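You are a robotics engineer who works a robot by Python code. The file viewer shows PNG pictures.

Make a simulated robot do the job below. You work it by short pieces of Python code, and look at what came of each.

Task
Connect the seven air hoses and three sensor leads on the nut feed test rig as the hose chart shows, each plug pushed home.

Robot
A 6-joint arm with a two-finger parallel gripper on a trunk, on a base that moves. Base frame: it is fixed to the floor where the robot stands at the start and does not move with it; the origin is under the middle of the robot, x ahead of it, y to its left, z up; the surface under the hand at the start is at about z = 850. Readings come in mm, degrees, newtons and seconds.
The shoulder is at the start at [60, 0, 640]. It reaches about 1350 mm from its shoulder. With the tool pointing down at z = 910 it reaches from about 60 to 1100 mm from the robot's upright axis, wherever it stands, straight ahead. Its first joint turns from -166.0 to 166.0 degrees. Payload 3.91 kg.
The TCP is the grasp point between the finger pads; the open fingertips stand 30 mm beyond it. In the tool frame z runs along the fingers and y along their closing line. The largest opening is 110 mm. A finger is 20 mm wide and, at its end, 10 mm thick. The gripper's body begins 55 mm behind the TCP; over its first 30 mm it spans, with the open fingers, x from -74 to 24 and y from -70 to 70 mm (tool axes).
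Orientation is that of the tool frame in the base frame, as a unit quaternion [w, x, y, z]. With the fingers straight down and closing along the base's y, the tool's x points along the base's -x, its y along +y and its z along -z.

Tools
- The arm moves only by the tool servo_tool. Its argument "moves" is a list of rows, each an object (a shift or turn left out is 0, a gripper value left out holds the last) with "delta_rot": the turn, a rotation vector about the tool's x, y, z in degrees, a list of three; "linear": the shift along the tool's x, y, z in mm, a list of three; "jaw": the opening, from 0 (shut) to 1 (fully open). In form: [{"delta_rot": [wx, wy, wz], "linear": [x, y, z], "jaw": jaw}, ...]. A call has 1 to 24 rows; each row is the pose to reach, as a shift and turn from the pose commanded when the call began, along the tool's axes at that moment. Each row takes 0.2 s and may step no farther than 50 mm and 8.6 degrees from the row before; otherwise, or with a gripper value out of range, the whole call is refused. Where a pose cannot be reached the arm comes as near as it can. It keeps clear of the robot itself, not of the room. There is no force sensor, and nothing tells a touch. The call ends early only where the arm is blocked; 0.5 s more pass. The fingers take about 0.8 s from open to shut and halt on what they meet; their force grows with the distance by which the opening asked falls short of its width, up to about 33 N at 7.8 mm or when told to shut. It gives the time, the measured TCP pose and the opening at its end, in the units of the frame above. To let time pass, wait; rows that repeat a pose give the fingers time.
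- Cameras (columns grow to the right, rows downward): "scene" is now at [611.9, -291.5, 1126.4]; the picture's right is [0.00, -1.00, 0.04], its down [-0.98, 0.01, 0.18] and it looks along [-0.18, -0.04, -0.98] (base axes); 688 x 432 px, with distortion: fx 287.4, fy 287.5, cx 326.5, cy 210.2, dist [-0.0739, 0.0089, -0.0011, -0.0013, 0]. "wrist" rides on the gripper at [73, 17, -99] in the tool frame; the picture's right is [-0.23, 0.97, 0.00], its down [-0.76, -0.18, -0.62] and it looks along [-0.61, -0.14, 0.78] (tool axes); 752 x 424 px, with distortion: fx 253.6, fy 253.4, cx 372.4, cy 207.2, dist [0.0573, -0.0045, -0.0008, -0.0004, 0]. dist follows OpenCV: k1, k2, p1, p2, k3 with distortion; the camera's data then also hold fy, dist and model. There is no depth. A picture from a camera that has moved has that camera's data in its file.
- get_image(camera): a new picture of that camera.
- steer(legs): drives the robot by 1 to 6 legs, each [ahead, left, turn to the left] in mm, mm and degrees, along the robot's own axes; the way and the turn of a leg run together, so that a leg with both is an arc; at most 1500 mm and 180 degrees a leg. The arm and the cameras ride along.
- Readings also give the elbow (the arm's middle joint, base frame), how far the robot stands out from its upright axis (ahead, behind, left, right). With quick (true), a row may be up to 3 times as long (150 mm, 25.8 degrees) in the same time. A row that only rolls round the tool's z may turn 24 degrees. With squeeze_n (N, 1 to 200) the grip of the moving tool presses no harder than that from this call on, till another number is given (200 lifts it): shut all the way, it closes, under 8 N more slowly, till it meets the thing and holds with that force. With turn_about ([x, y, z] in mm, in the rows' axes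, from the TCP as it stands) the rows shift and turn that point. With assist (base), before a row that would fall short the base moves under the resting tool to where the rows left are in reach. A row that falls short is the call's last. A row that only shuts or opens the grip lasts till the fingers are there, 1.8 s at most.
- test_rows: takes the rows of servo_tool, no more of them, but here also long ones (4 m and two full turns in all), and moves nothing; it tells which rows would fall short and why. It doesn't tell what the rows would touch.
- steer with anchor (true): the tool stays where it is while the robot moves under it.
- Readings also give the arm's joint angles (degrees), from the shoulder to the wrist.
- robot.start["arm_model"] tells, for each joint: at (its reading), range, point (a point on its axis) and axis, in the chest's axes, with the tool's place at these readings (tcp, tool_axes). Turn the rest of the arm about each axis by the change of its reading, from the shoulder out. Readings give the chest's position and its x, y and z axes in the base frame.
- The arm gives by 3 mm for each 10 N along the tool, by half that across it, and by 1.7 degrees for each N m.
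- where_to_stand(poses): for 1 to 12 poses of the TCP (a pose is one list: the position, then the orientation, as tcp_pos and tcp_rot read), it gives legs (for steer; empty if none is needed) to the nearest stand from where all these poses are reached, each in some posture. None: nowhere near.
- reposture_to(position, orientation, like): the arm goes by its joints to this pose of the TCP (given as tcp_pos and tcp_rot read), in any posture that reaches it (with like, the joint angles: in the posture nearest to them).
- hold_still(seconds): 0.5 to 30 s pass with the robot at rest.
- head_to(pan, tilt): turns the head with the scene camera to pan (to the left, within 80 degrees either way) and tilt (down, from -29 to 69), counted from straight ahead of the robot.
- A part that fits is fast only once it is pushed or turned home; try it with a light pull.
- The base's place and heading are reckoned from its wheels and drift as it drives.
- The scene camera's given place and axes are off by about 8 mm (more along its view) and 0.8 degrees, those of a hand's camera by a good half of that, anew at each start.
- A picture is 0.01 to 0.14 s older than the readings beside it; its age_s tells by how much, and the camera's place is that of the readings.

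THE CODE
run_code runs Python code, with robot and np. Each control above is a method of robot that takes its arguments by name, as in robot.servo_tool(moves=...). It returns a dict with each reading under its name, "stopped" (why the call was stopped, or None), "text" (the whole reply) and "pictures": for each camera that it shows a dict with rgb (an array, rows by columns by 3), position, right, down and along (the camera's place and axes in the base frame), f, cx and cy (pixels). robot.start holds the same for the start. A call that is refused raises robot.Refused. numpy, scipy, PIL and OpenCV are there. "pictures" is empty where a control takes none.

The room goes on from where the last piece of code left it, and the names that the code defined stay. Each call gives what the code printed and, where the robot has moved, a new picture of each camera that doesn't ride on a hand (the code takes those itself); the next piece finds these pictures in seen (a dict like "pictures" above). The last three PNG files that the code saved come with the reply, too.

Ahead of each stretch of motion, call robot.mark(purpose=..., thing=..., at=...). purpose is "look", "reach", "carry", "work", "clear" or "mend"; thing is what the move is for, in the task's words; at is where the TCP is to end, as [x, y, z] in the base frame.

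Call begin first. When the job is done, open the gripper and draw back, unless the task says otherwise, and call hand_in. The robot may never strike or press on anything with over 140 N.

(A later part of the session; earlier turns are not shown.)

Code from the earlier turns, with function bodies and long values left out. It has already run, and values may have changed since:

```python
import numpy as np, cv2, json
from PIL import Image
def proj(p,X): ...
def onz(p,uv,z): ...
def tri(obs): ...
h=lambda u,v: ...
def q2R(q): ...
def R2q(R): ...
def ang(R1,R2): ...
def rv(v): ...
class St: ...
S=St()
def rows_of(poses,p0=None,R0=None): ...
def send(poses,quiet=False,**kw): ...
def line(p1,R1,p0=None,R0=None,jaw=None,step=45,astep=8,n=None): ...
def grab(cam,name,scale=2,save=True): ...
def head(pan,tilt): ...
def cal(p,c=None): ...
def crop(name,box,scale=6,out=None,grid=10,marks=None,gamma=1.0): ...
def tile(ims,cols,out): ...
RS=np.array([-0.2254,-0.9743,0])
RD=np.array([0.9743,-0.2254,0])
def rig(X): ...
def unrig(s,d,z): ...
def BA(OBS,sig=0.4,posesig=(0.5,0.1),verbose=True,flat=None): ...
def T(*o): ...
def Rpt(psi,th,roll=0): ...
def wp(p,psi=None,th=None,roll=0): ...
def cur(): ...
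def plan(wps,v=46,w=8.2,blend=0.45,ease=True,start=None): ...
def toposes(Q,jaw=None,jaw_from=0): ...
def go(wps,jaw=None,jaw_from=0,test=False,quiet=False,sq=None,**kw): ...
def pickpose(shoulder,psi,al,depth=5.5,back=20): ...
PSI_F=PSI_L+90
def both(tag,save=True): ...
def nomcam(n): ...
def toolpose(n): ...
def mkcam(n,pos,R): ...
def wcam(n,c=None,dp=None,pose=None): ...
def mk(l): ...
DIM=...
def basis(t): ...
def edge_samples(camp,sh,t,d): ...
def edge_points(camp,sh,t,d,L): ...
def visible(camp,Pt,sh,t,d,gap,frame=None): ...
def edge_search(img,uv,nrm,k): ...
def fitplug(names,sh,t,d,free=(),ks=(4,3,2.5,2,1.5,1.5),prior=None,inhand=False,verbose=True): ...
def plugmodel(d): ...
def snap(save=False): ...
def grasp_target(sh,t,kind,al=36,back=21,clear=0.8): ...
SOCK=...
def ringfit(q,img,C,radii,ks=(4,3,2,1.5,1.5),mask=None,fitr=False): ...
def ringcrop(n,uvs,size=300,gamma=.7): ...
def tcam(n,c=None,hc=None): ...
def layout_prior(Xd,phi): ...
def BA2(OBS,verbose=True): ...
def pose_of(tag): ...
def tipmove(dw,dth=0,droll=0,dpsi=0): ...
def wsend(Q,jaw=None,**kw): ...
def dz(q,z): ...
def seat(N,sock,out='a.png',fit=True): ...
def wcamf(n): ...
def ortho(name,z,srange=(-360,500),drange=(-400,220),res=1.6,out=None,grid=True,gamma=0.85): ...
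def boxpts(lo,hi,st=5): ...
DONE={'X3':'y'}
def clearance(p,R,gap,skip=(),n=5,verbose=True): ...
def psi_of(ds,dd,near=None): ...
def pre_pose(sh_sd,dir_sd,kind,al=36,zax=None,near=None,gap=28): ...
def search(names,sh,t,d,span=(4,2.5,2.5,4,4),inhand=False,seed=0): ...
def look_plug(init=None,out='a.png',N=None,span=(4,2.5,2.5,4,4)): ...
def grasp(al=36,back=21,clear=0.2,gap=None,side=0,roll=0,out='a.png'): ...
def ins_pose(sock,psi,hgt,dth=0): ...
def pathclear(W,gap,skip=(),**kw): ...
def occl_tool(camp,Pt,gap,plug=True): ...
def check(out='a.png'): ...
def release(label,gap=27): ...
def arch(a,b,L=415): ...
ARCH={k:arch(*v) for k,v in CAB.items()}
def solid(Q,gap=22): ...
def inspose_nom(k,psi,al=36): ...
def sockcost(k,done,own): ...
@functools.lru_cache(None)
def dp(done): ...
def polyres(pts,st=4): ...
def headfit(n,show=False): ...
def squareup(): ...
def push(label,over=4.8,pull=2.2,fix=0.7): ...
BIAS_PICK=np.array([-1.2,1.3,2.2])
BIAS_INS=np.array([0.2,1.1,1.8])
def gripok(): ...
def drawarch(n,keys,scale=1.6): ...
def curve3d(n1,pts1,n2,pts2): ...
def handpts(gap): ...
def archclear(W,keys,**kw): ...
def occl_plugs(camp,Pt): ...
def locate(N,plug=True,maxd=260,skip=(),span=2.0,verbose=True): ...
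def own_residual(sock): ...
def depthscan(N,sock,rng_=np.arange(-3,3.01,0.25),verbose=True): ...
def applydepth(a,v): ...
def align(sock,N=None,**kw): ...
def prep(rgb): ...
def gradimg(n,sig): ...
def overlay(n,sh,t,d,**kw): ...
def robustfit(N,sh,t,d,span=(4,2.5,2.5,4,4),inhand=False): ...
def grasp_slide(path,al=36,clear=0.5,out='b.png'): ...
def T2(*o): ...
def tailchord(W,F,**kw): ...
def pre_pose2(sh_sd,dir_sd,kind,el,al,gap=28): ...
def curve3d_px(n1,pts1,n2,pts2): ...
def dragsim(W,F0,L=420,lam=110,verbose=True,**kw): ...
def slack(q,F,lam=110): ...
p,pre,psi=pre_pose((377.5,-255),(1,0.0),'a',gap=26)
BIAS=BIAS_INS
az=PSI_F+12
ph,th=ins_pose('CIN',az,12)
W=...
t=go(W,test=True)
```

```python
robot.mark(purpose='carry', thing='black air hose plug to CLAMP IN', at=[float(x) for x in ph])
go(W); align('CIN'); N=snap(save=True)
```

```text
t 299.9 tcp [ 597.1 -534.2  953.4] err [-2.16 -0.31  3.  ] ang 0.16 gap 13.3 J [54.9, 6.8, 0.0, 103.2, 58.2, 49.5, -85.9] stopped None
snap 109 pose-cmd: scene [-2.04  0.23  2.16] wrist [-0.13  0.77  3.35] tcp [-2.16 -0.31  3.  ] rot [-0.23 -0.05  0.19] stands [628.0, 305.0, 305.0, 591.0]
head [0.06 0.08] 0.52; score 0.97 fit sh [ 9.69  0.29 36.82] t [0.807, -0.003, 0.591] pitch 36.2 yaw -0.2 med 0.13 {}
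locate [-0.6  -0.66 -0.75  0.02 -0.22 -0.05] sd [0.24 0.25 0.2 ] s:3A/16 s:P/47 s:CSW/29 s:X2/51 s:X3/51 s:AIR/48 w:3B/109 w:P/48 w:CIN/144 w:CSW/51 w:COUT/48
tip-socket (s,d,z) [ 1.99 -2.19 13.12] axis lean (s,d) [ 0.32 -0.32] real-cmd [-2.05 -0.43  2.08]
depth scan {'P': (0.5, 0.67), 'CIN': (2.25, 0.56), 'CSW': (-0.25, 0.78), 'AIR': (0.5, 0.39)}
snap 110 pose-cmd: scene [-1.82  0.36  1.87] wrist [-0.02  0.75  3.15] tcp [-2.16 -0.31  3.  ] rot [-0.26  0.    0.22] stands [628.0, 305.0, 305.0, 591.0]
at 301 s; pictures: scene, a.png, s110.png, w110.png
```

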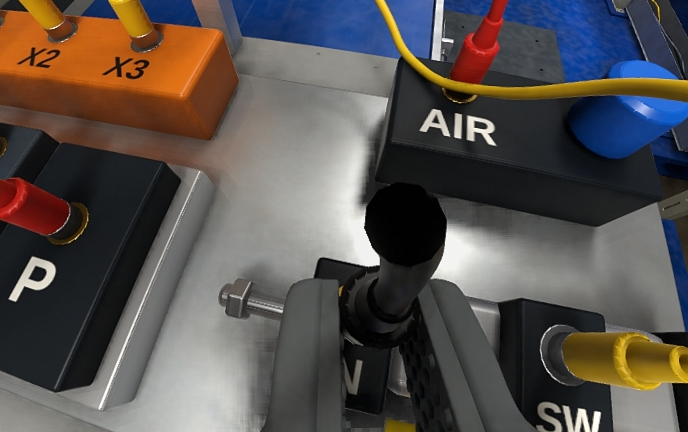

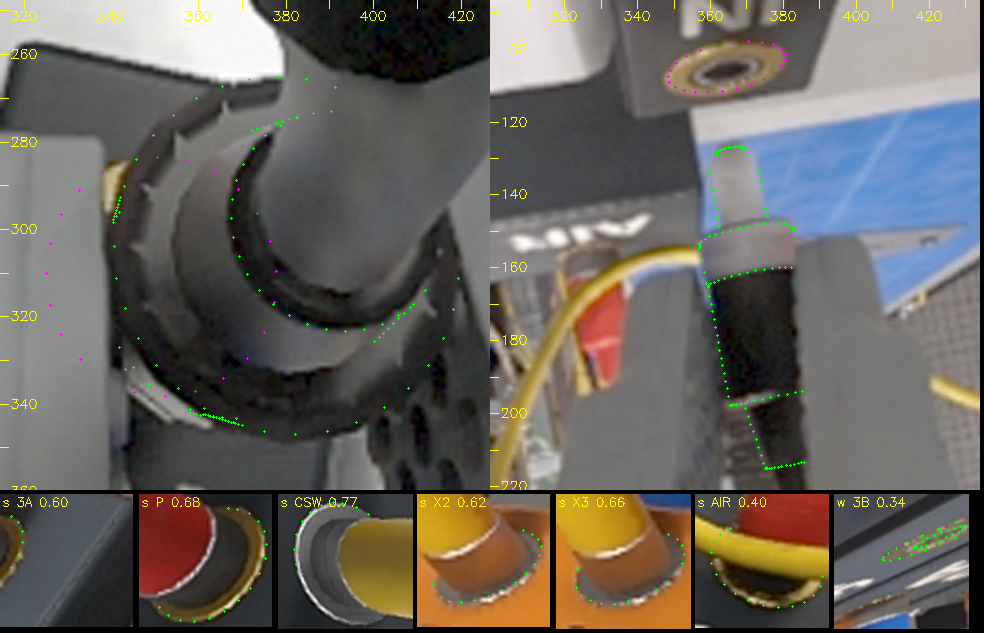

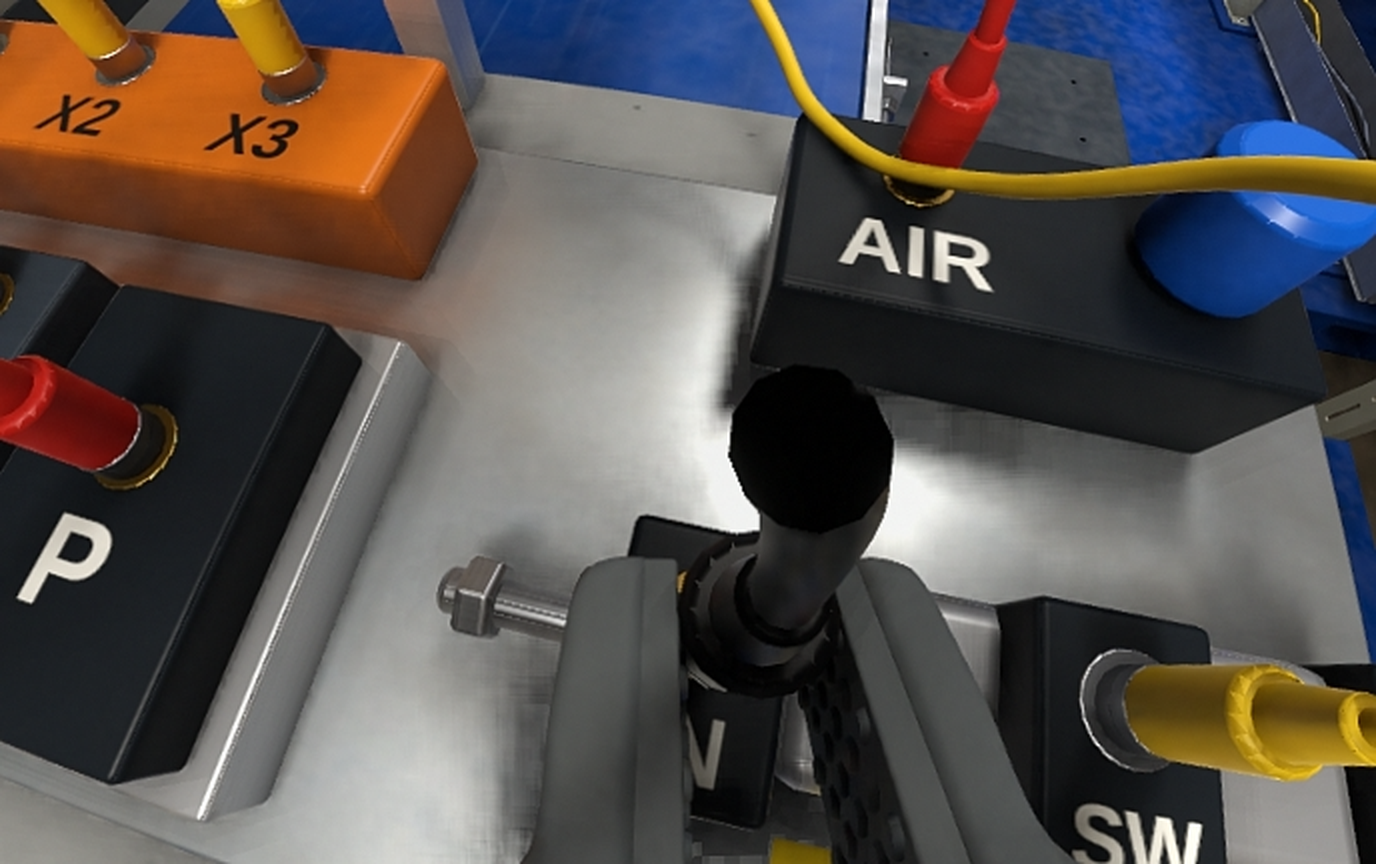

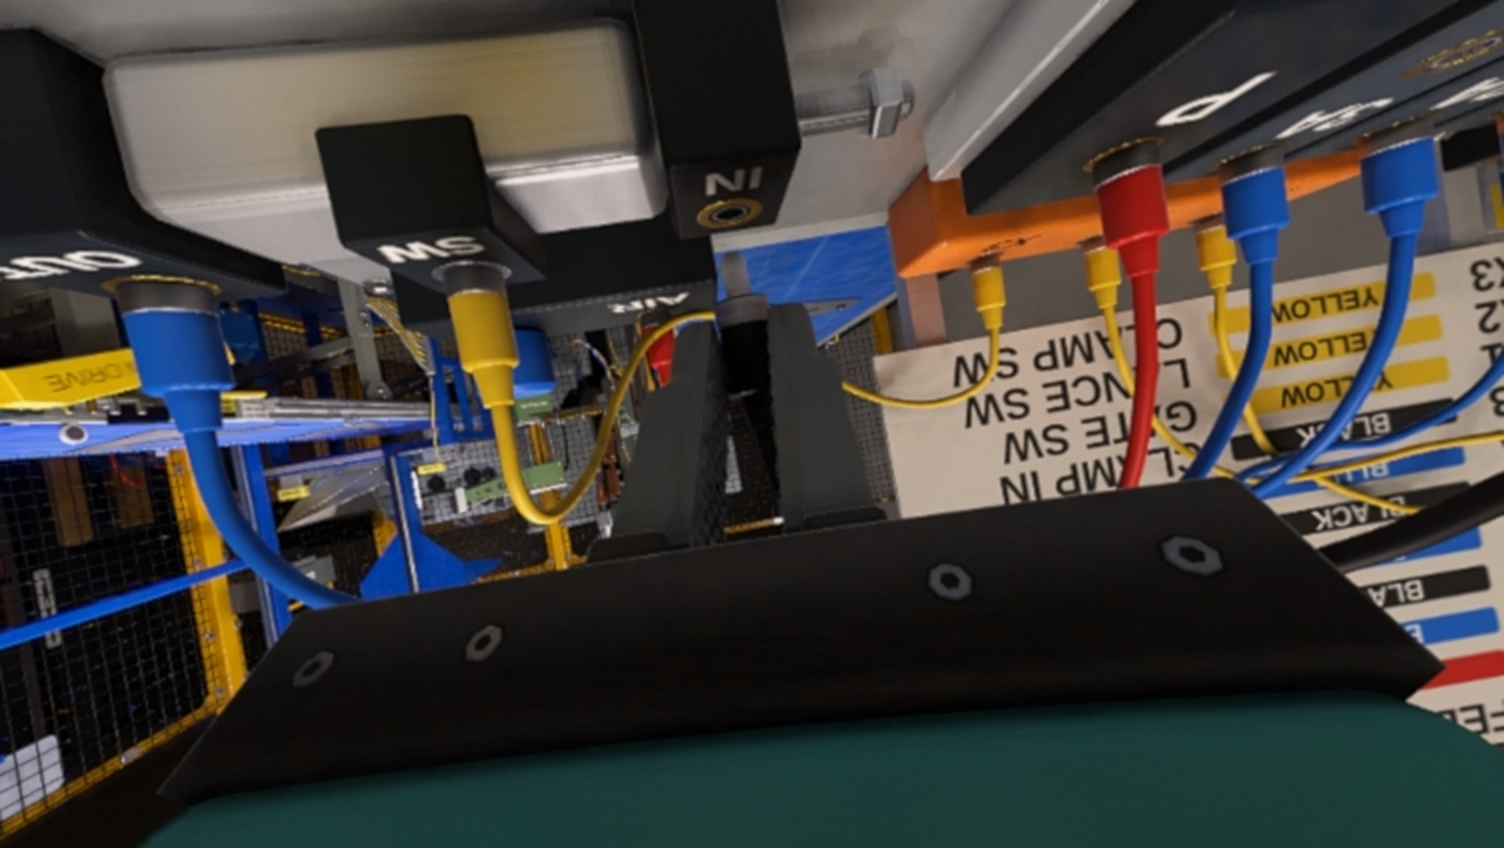

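```python
align('CIN'); print(push(('black','CLAMP IN'),over=5.0))
```

```text
snap 111 pose-cmd: scene [-1.82  0.36  1.87] wrist [-0.02  0.75  3.15] tcp [-2.16 -0.31  3.  ] rot [-0.26  0.    0.22] stands [628.0, 305.0, 305.0, 591.0]
head [0.04 0.08] 0.51; score 0.96 fit sh [10.84  0.62 36.9 ] t [0.818, 0.011, 0.576] pitch 35.1 yaw 0.6 med 0.18 {}
locate [-0.54 -0.55 -0.77  0.06 -0.12 -0.07] sd [0.22 0.24 0.2 ] s:3A/14 s:P/47 s:CSW/29 s:X2/51 s:X3/51 s:AIR/48 w:3B/111 w:P/48 w:CIN/144 w:CSW/51 w:COUT/48
tip-socket (s,d,z) [ 1.88 -3.04 11.9 ] axis lean (s,d) [ 0.39 -1.59] real-cmd [-1.87 -0.28  1.9 ]
depth scan {'P': (0.5, 0.67), 'CSW': (0.0, 0.77), 'AIR': (0.25, 0.41)}
entry: z lag 0.3; push: z lag 2.9 of 5.0; pull: z lag -3.9 of -2.2
snap 112 pose-cmd: scene [-1.49  0.44 -1.04] wrist [-1.17  1.39  1.12] tcp [-0.79  1.11 -1.46] rot [ 0.05  0.26 -0.1 ] stands [631.0, 305.0, 305.0, 588.0]
head [0.08 0.1 ] 0.54; fit sh [10.92  1.25 36.46] t [0.829, 0.029, 0.558] pitch 33.9 yaw 1.7 med 0.23 {}
locate [-0.28 -1.   -0.54  0.14 -0.16  0.07] sd [0.22 0.39 0.36] s:P/37 s:CSW/50 s:X2/28 s:X3/37 s:AIR/48
shoulder-face [-1.28 -0.23 -0.38] slip in hand -0.2
True
at 304 s; pictures: scene, a.png
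```

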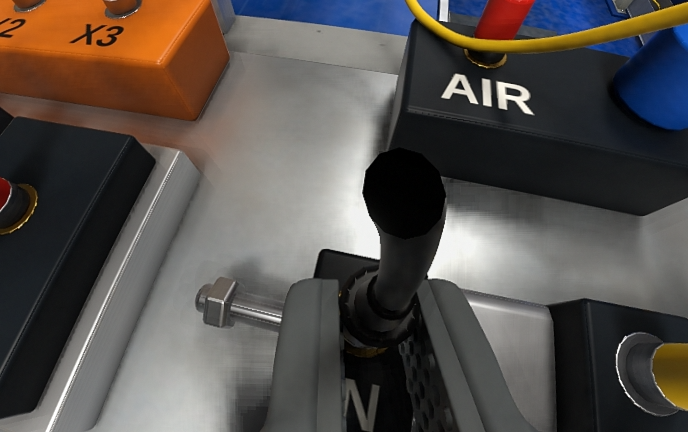

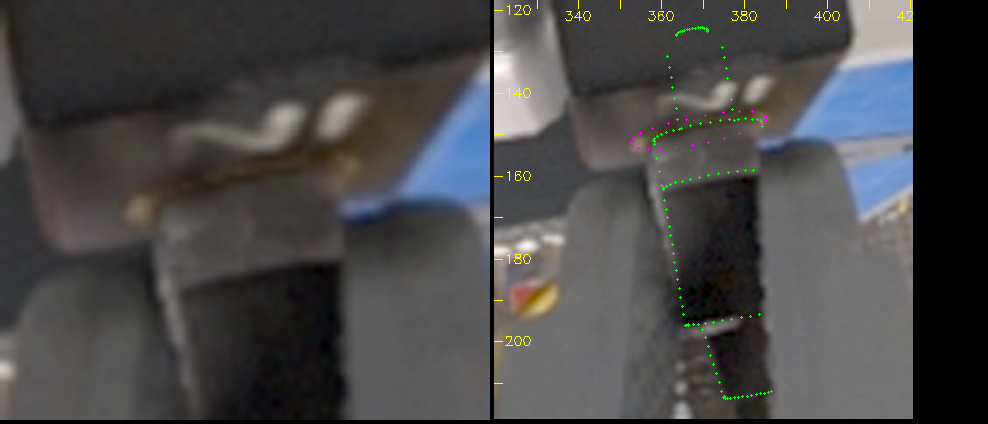

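```python
W=[wp(S.p-120*S.R[:,2]+4*RS),wp(unrig(215,-205,1040),160,-35),wp(unrig(95,-240,1045),138,-10)]
pathclear(W,28); t=go(W,test=True)
release(('black','CLAMP IN'),gap=28)
robot.mark(purpose='reach', thing='free plug of the last black air hose', at=[float(x) for x in unrig(65,-235,885)])
go(W)
N=snap(save=True); headfit(N[0]); ortho(N[0],857.5,(-120,200),(-350,-100),3.5,out='a.png')
```

```text
0:finger/CLAMP 23 | 1:finger/CSW 52 | 2:finger/CSW 93 | 3:finger/CLAMP 135 | 4:finger/table 147 | 5:finger/table 155 | 6:finger/table 160 | 7:finger/table 162 | 8:finger/table 163 | 9:finger/table 165 | 10:finger/table 166
11 rows; every row is in reach
t 307.9 tcp [ 411.6 -289.5 1047.4] err [0.25 1.46 2.4 ] ang 0.12 gap 28.2 J [39.3, -17.1, 0.0, 108.8, -0.4, 78.2, 2.7] stopped None
snap 113 pose-cmd: scene [-0.34  2.2   1.42] wrist [0.6  1.4  1.74] tcp [0.25 1.46 2.4 ] rot [-0.01 -0.07  0.08] stands [503.0, 305.0, 305.0, 376.0]
head [0.02 0.  ] 0.63;
at 308 s; pictures: scene, s113.png, w113.png, a.png
```

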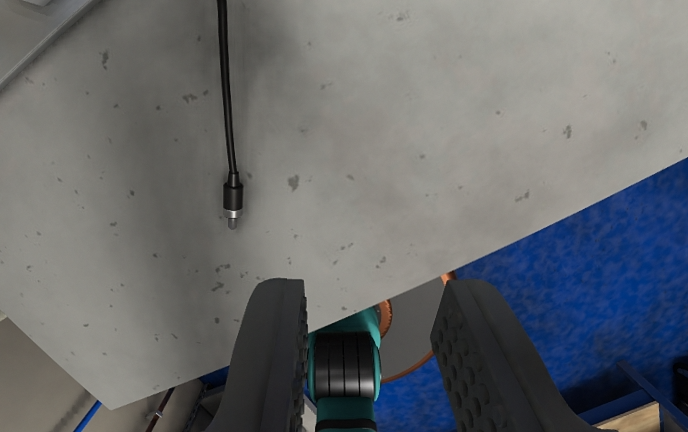

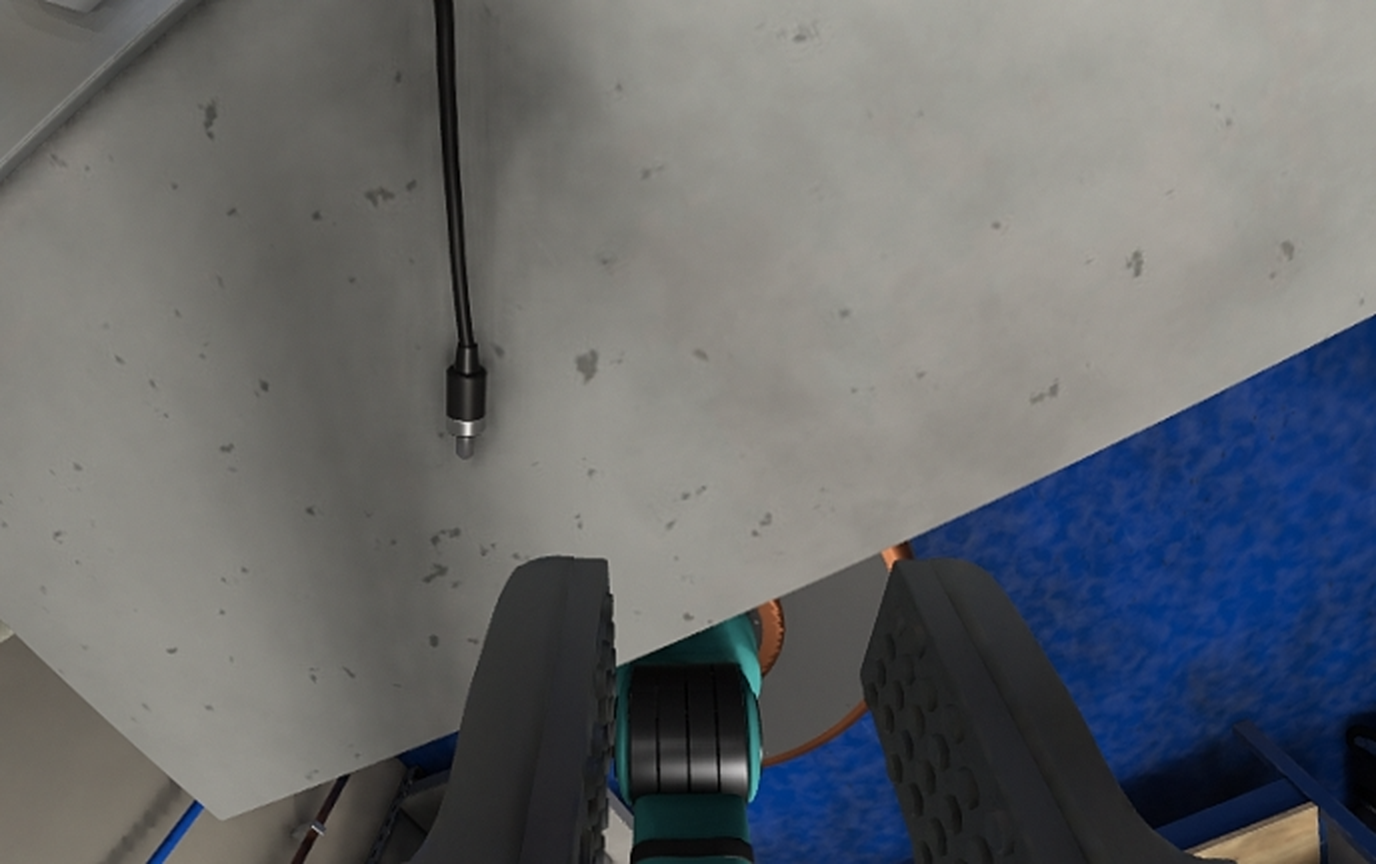

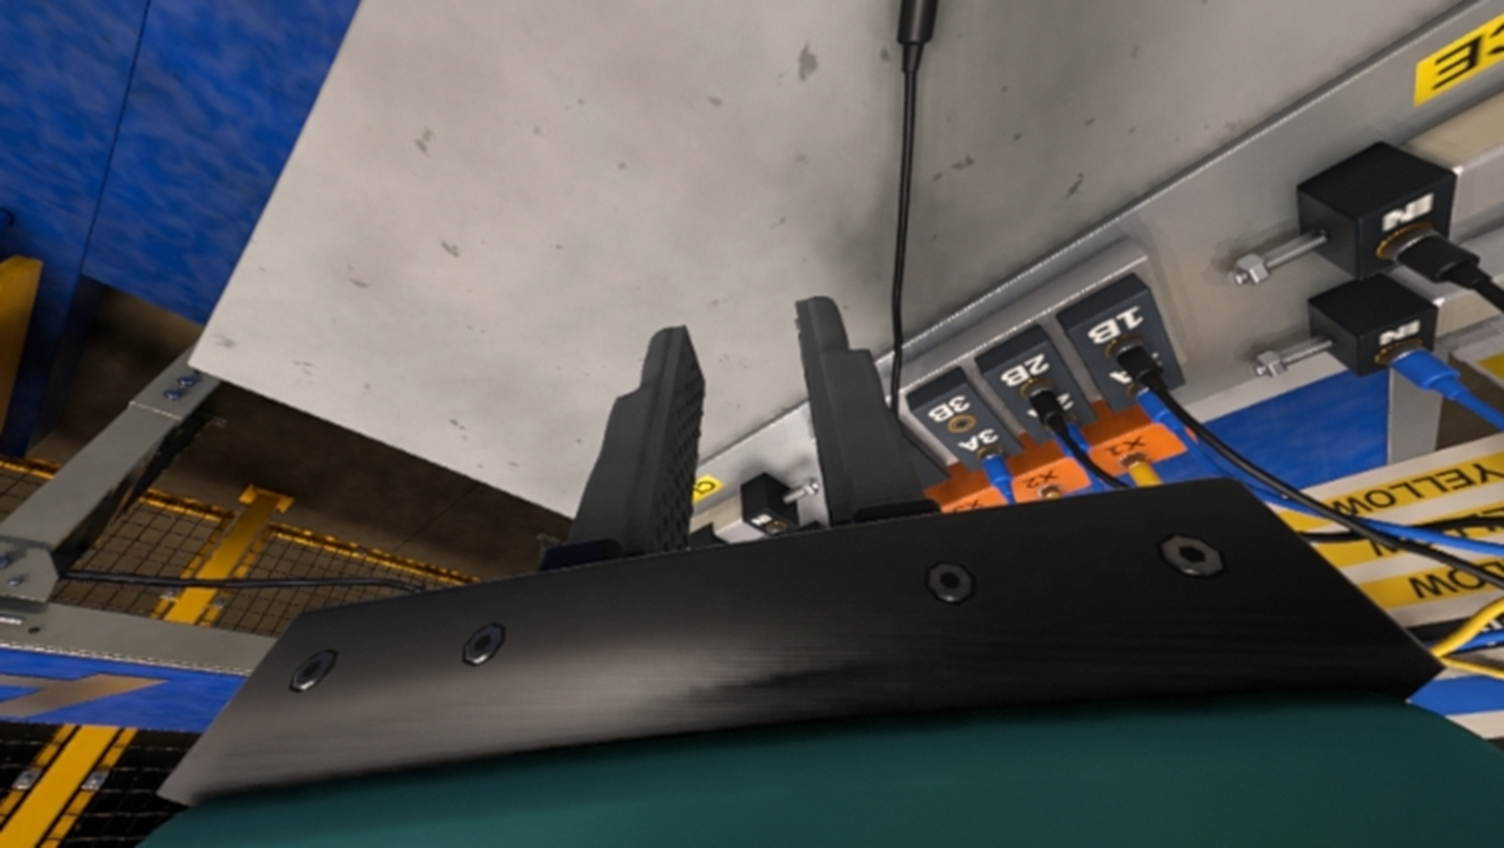

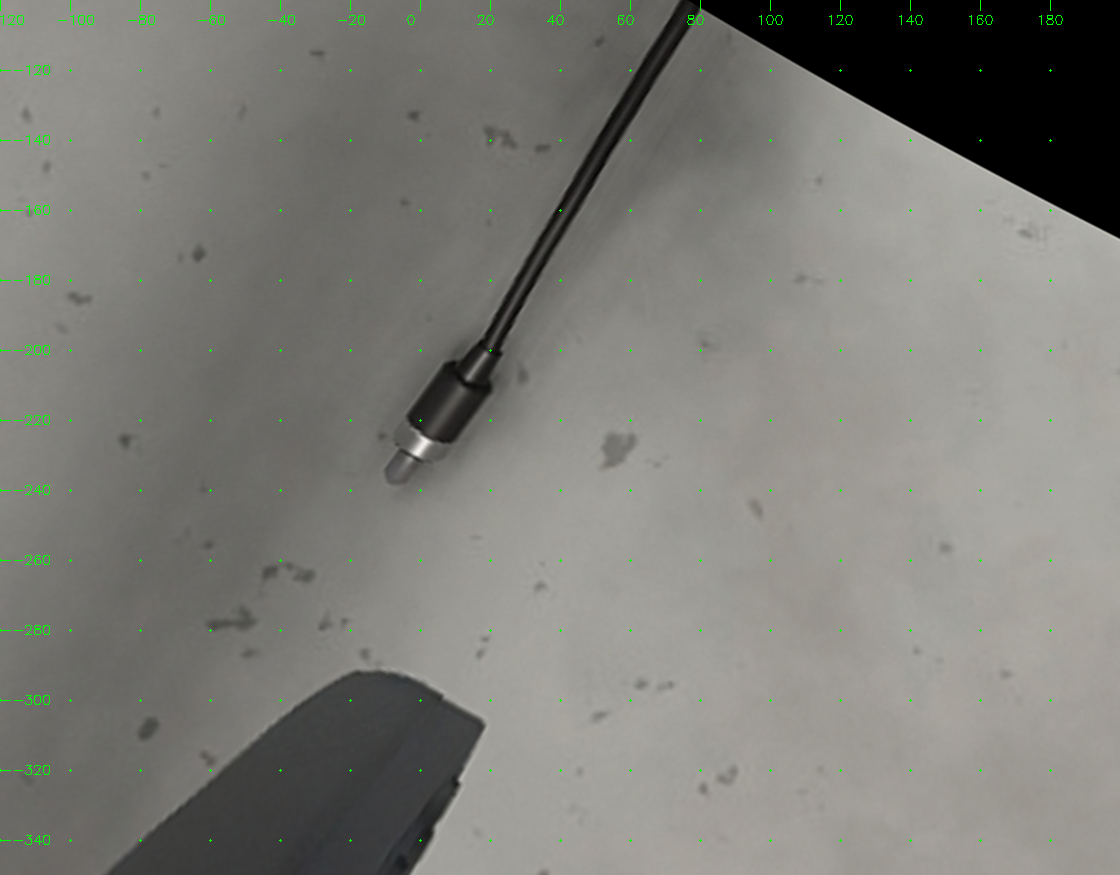

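```python
BIAS=BIAS_PICK
p,pre,psi=pre_pose((-1.5,-229),(-0.585,-0.81),'a',al=35,gap=26)
W=[wp(pre+[0,0,70],psi,24),wp(pre,psi,35)]
pathclear(W,26); archclear(W,['p','2b','1b']); t=go(W,test=True)
cl=clearance(p,Rpt(psi,35),26,verbose=False)
if 'every row is in reach' in t['text'] and cl[1][0]>8:
    robot.mark(purpose='reach', thing='free plug of the last black air hose', at=[float(x) for x in p])
    go(W,jaw=0.24); N=look_plug(span=(4,3,3,7,5))
```

```text
psi 131.1 finger/table 1  head/table 15  head/valves 34  head/plate 34  head/mbase 36
0:finger/table 157 | 1:finger/table 143 | 2:finger/table 127 | 3:finger/table 110 | 4:finger/table 88 | 5:finger/table 50 | 6:finger/table 29
arch: {'p': [205, 146, 100, 84, 84], '2b': [193, 140, 79, 51, 51], '1b': [173, 124, 83, 68, 68]}
7 rows; every row is in reach
t 309.8 tcp [ 473.4 -232.5  908.1] err [0.33 0.33 0.87] ang 0.28 gap 26.2 J [33.1, 1.0, 0.0, 110.1, 8.9, 102.7, 14.9] stopped None
snap 114 pose-cmd: scene [-0.02  1.39  0.76] wrist [0.03 0.5  0.1 ] tcp [0.33 0.33 0.87] rot [-0.14  0.16  0.24] stands [617.0, 305.0, 305.0, 390.0]
head [-0.08  0.18] 0.48; score 0.88 fit sh [ 5.71 -0.97 65.27] t [0.772, 0.05, 0.634] pitch 39.4 yaw 2.9 med 0.23 {}
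world sh [   0.14 -227.96  857.62] elev -4.4 psi 128.5
at 310 s; pictures: scene, a.png
```

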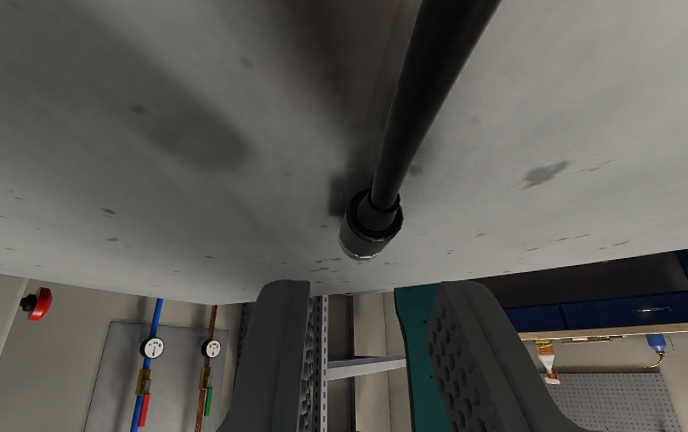

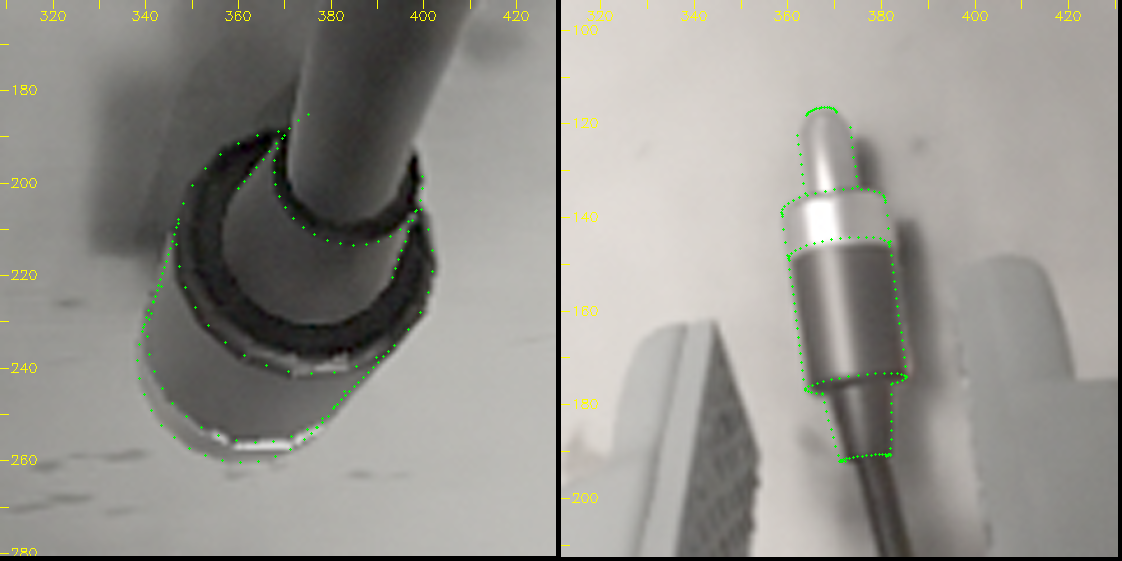

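```python
grasp(al=35,out='b.png',clear=-0.4); print(gripok(), S.last['finger_gap'])
squareup(); BIAS=BIAS_INS
for az in (PSI_F-8,PSI_F,PSI_F+6):
    ph,th=ins_pose('3B',az,12); print(az,th,rig(ph),end=' '); clearance(dz(ph,-24),Rpt(az,th),28)
    print({k:int(solid((ARCH[k]-dz(ph,-24)-BIAS)@Rpt(az,th),14).min()) for k in ('p','3a','2a','2b')})
az=PSI_F; ph,th=ins_pose('3B',az,12)
W=[wp(S.p+[0,0,75]+10*RS,S.psi,28),wp(unrig(60,-190,1005),148,-18),wp(unrig(95,-110,988),az-2,th+2),wp(ph+[0,0,16]-45*RD,az,th),wp(ph,az,th)]
pathclear(W,14); archclear(W,['3a','p','2b']); print(tailchord(W,SOCK['CIN']+[0,0,37])); t=go(W,test=True)
```

```text
t 311.5 tcp [ 462.8 -223.6  882. ] err [-0.38  1.67  1.07] ang 0.34 gap 13.7 J [33.7, 0.3, 0.0, 113.6, 10.3, 99.3, 16.8] stopped None
snap 115 pose-cmd: scene [-0.61  1.32  1.79] wrist [-1.06  0.33  1.23] tcp [-0.38  1.67  1.07] rot [-0.33  0.07 -0.07] stands [602.0, 305.0, 305.0, 388.0]
head [-0.1   0.04] 0.53; score 0.78 fit sh [ 7.83 -0.53 38.85] t [0.766, -0.026, 0.642] pitch 40.0 yaw -1.5 med 0.06 {}
depth 4.7 back 19.3
True 13.7
158.97403438378234 -50.012762711712035 [ 96.4  -22.7  950.77] finger/valves 5  finger/plug 2B 13  finger/Pblk 13  finger/plug 2B+ 14  finger/mbase 36
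{'p': 44, '3a': 48, '2a': 46, '2b': 26}
166.97403438378234 -50.012762711712035 [ 99.84 -22.94 950.77] finger/valves 5  finger/Pblk 12  finger/plug 2B 17  finger/plug 2B+ 17  finger/mbase 36
{'p': 39, '3a': 45, '2a': 52, '2b': 28}
172.97403438378234 -50.012762711712035 [102.43 -22.81 950.77] finger/valves 5  finger/Pblk 12  finger/plug 2B 18  finger/plug 2B+ 19  finger/mbase 36
{'p': 36, '3a': 41, '2a': 57, '2b': 30}
0:finger/table 28 | 1:finger/table 65 | 2:finger/table 82 | 3:finger/table 93 | 4:finger/table 102 | 5:finger/table 109 | 6:finger/table 114 | 7:finger/table 118 | 8:finger/table 120 | 9:finger/table 119 | 10:finger/valves 109 | 11:finger/valves 92 | 12:finger/valves 61 | 13:finger/plug 2B+ 35 | 14:finger/plug 2B 26
arch: {'3a': [90, 107, 151, 181, 183, 163, 104, 43, 43], 'p': [93, 108, 140, 173, 172, 150, 96, 45, 45], '2b': [65, 90, 114, 130, 138, 117, 67, 30, 30]}
[339, 328, 320, 313, 307, 301, 294, 286, 275, 262, 246, 229, 206, 189, 185]
15 rows; every row is in reach
at 312 s; pictures: scene, b.png
```

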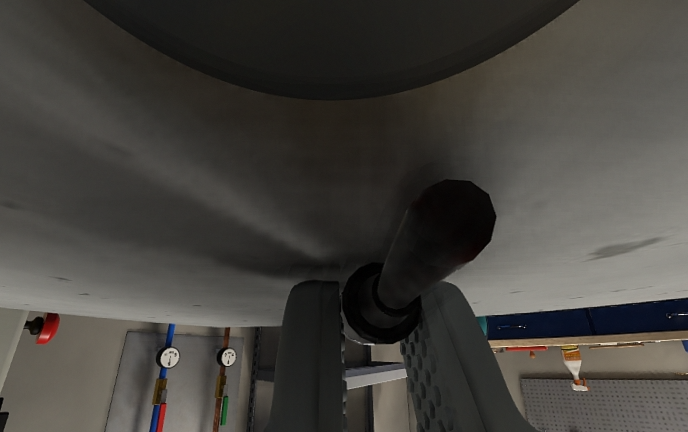

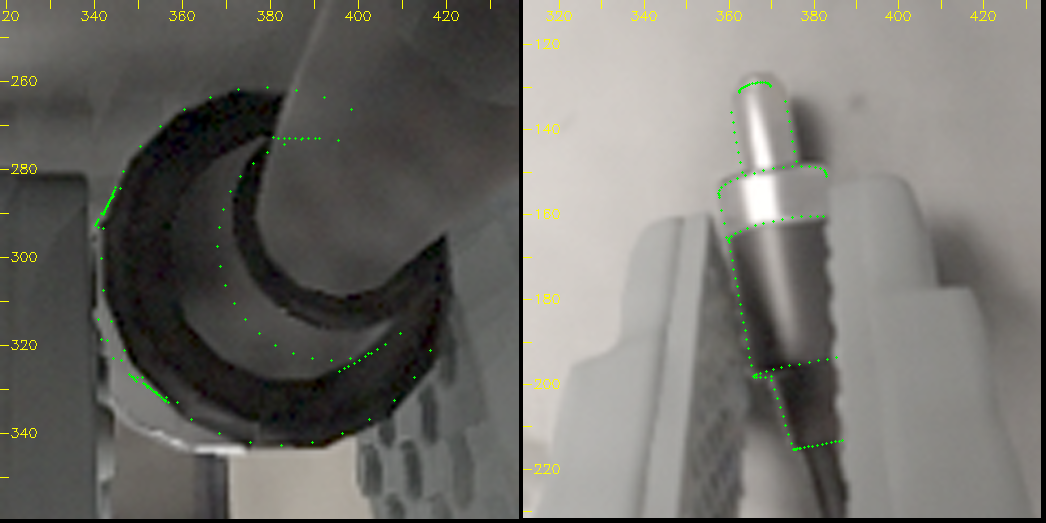

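```python
for pit in (36,34):
    sh,t,_=fitplug(S.N,np.array([9.8,0,36.8]),np.array([np.cos(np.radians(pit)),0,np.sin(np.radians(pit))]),DIM['a'],inhand=True,ks=(2,1.5,1.5))
tile([overlay(n,sh,t,DIM['a'],size=520,pad=18,inhand=True) for n in S.N],2,'b.png')
```

```text
fit sh [ 9.74  0.56 36.93] t [0.812, 0.024, 0.583] pitch 35.7 yaw 1.4 med 0.31 {}
fit sh [ 9.69  0.58 36.95] t [0.826, 0.024, 0.563] pitch 34.2 yaw 1.4 med 0.38 {}
at 312 s; pictures: b.png
```

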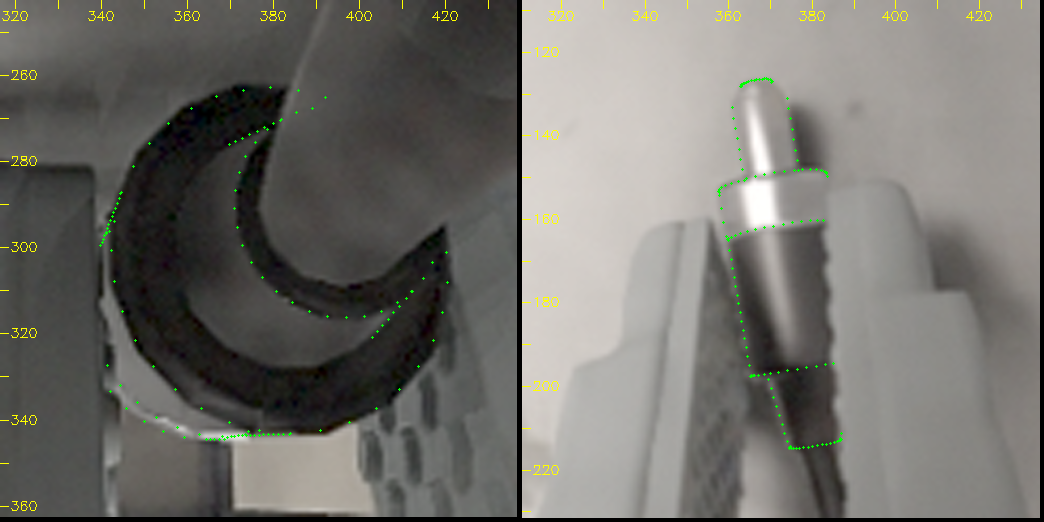

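```python
S.sh,S.t=sh.copy(),t.copy(); squareup()
az=PSI_F+1; ph,th=ins_pose('3B',az,12)
W=[wp(S.p+[0,0,75]+10*RS,S.psi,28),wp(unrig(60,-190,1005),148,-18),wp(unrig(95,-110,988),az-2,th+2),wp(ph+[0,0,16]-45*RD,az,th),wp(ph,az,th)]
t=go(W,test=True)
if 'every row is in reach' in t['text']:
    robot.mark(purpose='carry', thing='black air hose plug to port 3B', at=[float(x) for x in ph])
    go(W); align('3B'); N=snap(save=True)
```

```text
16 rows; every row is in reach
t 315.3 tcp [ 621.1 -344.4  949.5] err [-0.2   0.54  0.89] ang 0.29 gap 13.6 J [38.1, -6.7, 0.0, 119.4, 57.7, 25.4, -70.4] stopped None
snap 116 pose-cmd: scene [-0.59  0.31  0.14] wrist [0.31 0.2  1.31] tcp [-0.2   0.54  0.89] rot [-0.12 -0.27 -0.08] stands [654.0, 305.0, 305.0, 393.0]
head [0.1 0. ] 0.52; score 0.92 fit sh [ 9.49  0.51 36.41] t [0.833, 0.007, 0.553] pitch 33.5 yaw 0.4 med 0.25 {}
locate [-0.37 -0.42 -0.47 -0.12 -0.16 -0.04] sd [0.18 0.2  0.2 ] s:1A/47 s:2A/46 s:3A/46 s:1B/42 s:2B/45 s:3B/6 s:P/19 s:X1/51 s:X2/51 s:X3/51 w:1A/48 w:2A/26 w:3A/25 w:1B/48 w:2B/48 w:3B/144 w:P/48 w:CIN/48
tip-socket (s,d,z) [ 1.2  -0.6  11.18] axis lean (s,d) [ 0.05 -0.24] real-cmd [-0.53 -0.07  0.31]
depth scan {'1A': (0.0, 0.6), '2A': (0.25, 0.57), '3A': (-0.25, 0.66), '1B': (0.25, 0.6), '2B': (-0.25, 0.64), '3B': (0.0, 0.64), 'P': (0.25, 0.72), 'X1': (0.25, 0.69), 'X2': (1.0, 0.7), 'X3': (0.0, 0.66)}
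snap 117 pose-cmd: scene [-0.59  0.31  0.14] wrist [0.31 0.2  1.31] tcp [-0.2   0.54  0.89] rot [-0.12 -0.27 -0.08] stands [654.0, 305.0, 305.0, 393.0]
at 315 s; pictures: scene, a.png, s117.png, w117.png
```

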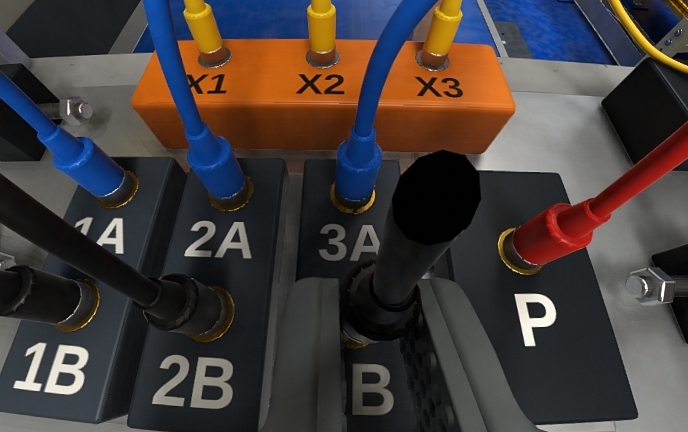

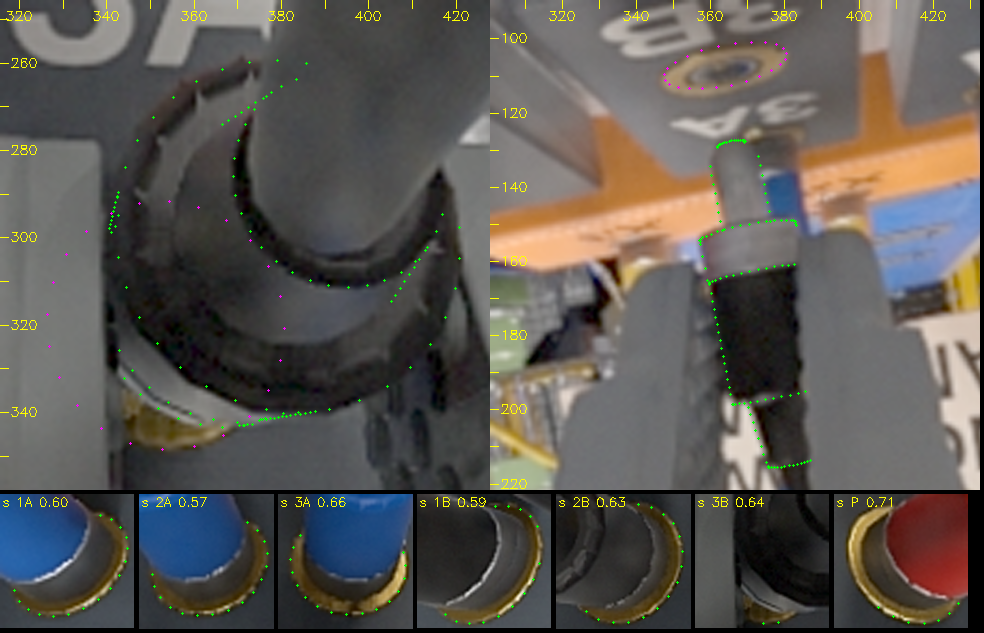

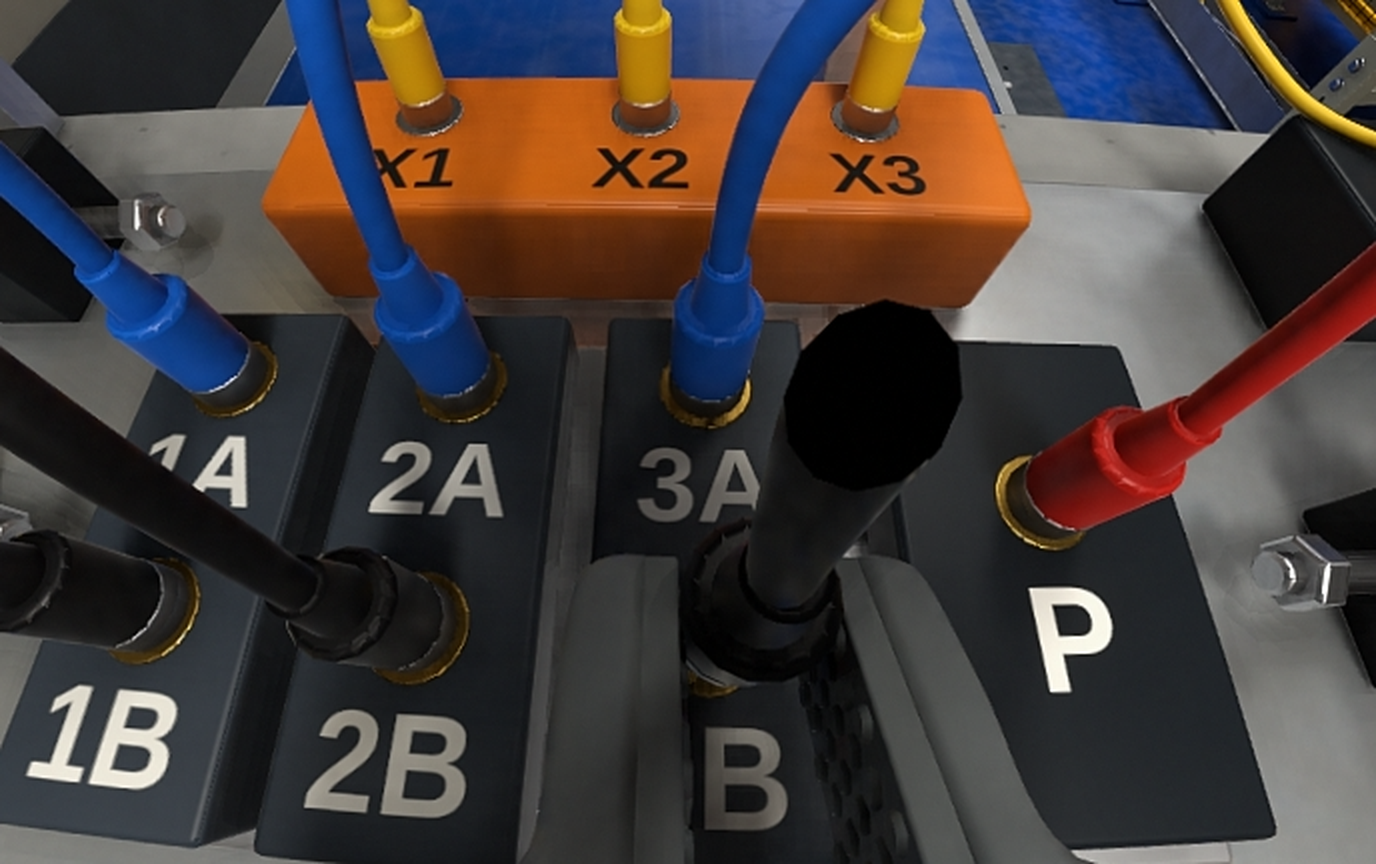

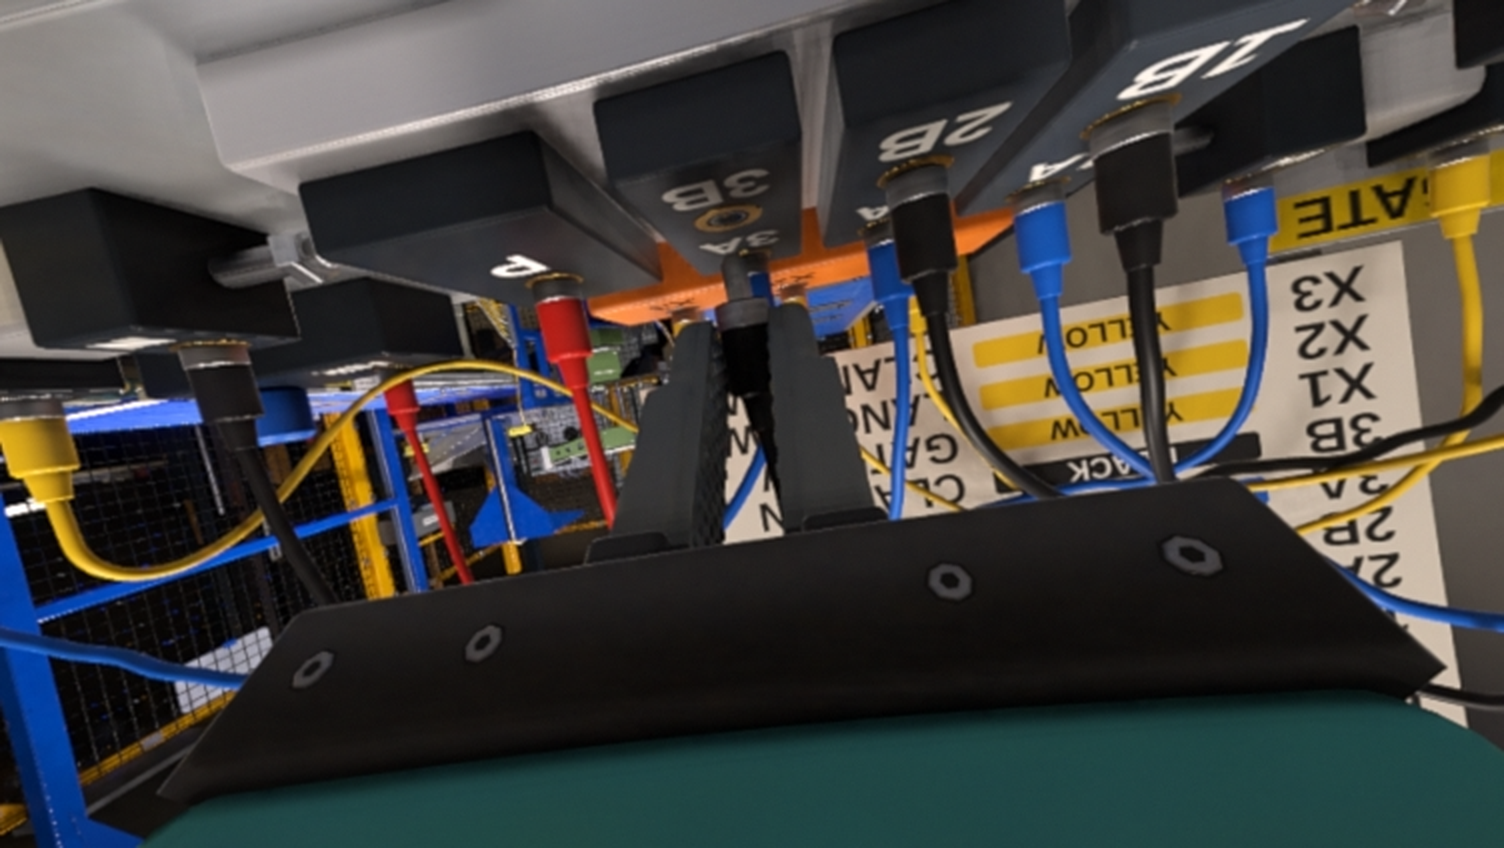

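```python
print(push(('black','3B'),over=5.2))
```

```text
entry: z lag 0.6; push: z lag 4.0 of 5.2; pull: z lag -1.8 of -2.2
snap 118 pose-cmd: scene [-0.68  0.3  -2.32] wrist [-0.7   1.4   0.14] tcp [-1.31  0.21 -1.22] rot [-0.06  0.36 -0.01] stands [655.0, 305.0, 305.0, 392.0]
head [0.12 0.04] 0.52; fit sh [ 9.49  0.47 36.09] t [0.836, 0.006, 0.548] pitch 33.2 yaw 0.3 med 0.30 {}
locate [ 0.52 -0.95 -1.05 -0.06 -0.21 -0.03] sd [0.17 0.24 0.29] s:1A/47 s:2A/46 s:3A/46 s:1B/13 s:2B/45 s:P/47 s:X1/48 s:X2/51 s:X3/51 w:2B/48
shoulder-face [ 0.04 -0.25  0.39] slip in hand -0.2
True
at 318 s; pictures: scene, a.png
```

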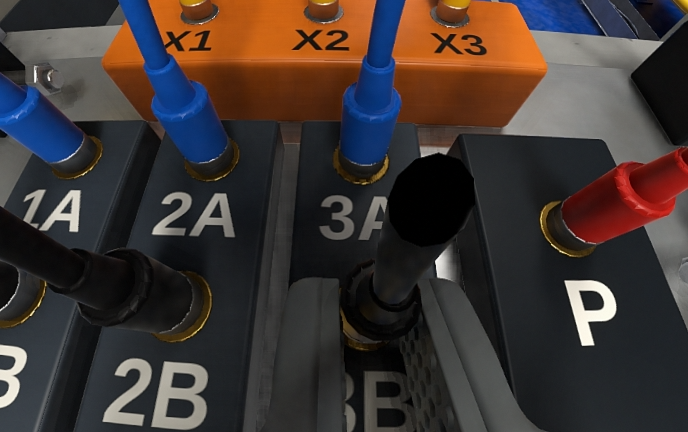

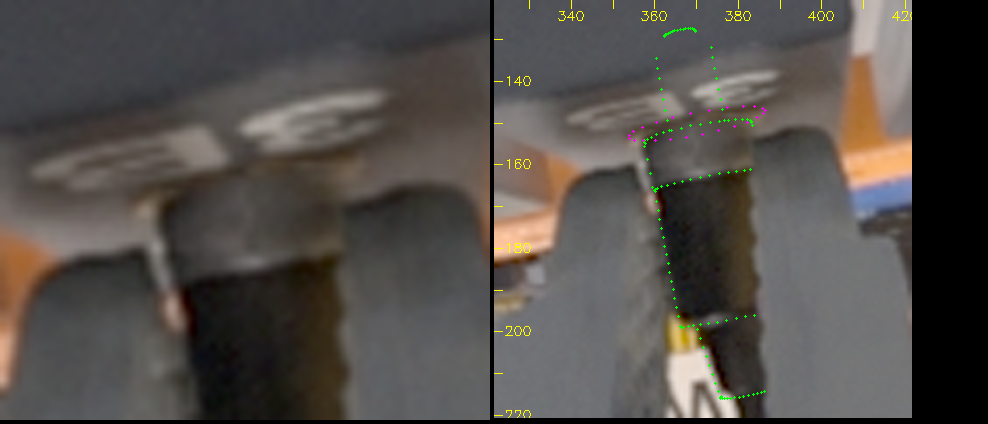

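```python
end=S.p-340*S.R[:,2]-10*RS
W=[wp(S.p-120*S.R[:,2]-6*RS),wp(end)]
pathclear(W,28); t=go(W,test=True)
release(('black','3B'),gap=28)
robot.mark(purpose='clear', thing='nut feed test rig, all hoses and leads connected', at=[float(x) for x in end])
Nr=snap()
go(W,jaw=1.0,jaw_from=3); print(S.last['finger_gap'])
N=snap(save=True); headfit(N[0])
tile([crop(Nr[1],(300,110,460,230),4,gamma=.7,grid=0),crop(Nr[0],(280,240,440,380),3.5,gamma=.7,grid=0)],2,'a.png')
```

```text
0:finger/valves 22 | 1:finger/valves 50 | 2:finger/valves 89 | 3:finger/valves 130 | 4:cam/table 156 | 5:cam/table 180 | 6:cam/table 205 | 7:cam/table 233 | 8:finger/table 245
9 rows; every row is in reach
snap 119 pose-cmd: scene [-0.5   1.09  0.13] wrist [-0.29  1.66  1.8 ] tcp [-0.01  0.71  0.48] rot [-0.05 -0.07 -0.08] stands [656.0, 305.0, 305.0, 391.0]
t 322.5 tcp [ 347.2 -273.5 1120. ] err [-1.73  2.09  1.46] ang 0.12 gap 109.6 J [63.2, -32.2, 0.0, 119.8, 48.0, 60.3, -63.7] stopped None
109.6
snap 120 pose-cmd: scene [-1.54  1.84  0.6 ] wrist [-1.07  2.59  2.36] tcp [-1.73  2.09  1.46] rot [-0.13 -0.08 -0.01] stands [391.0, 305.0, 343.0, 344.0]
head [0.14 0.08] 0.43;
at 323 s; pictures: scene, s120.png, w120.png, a.png
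```

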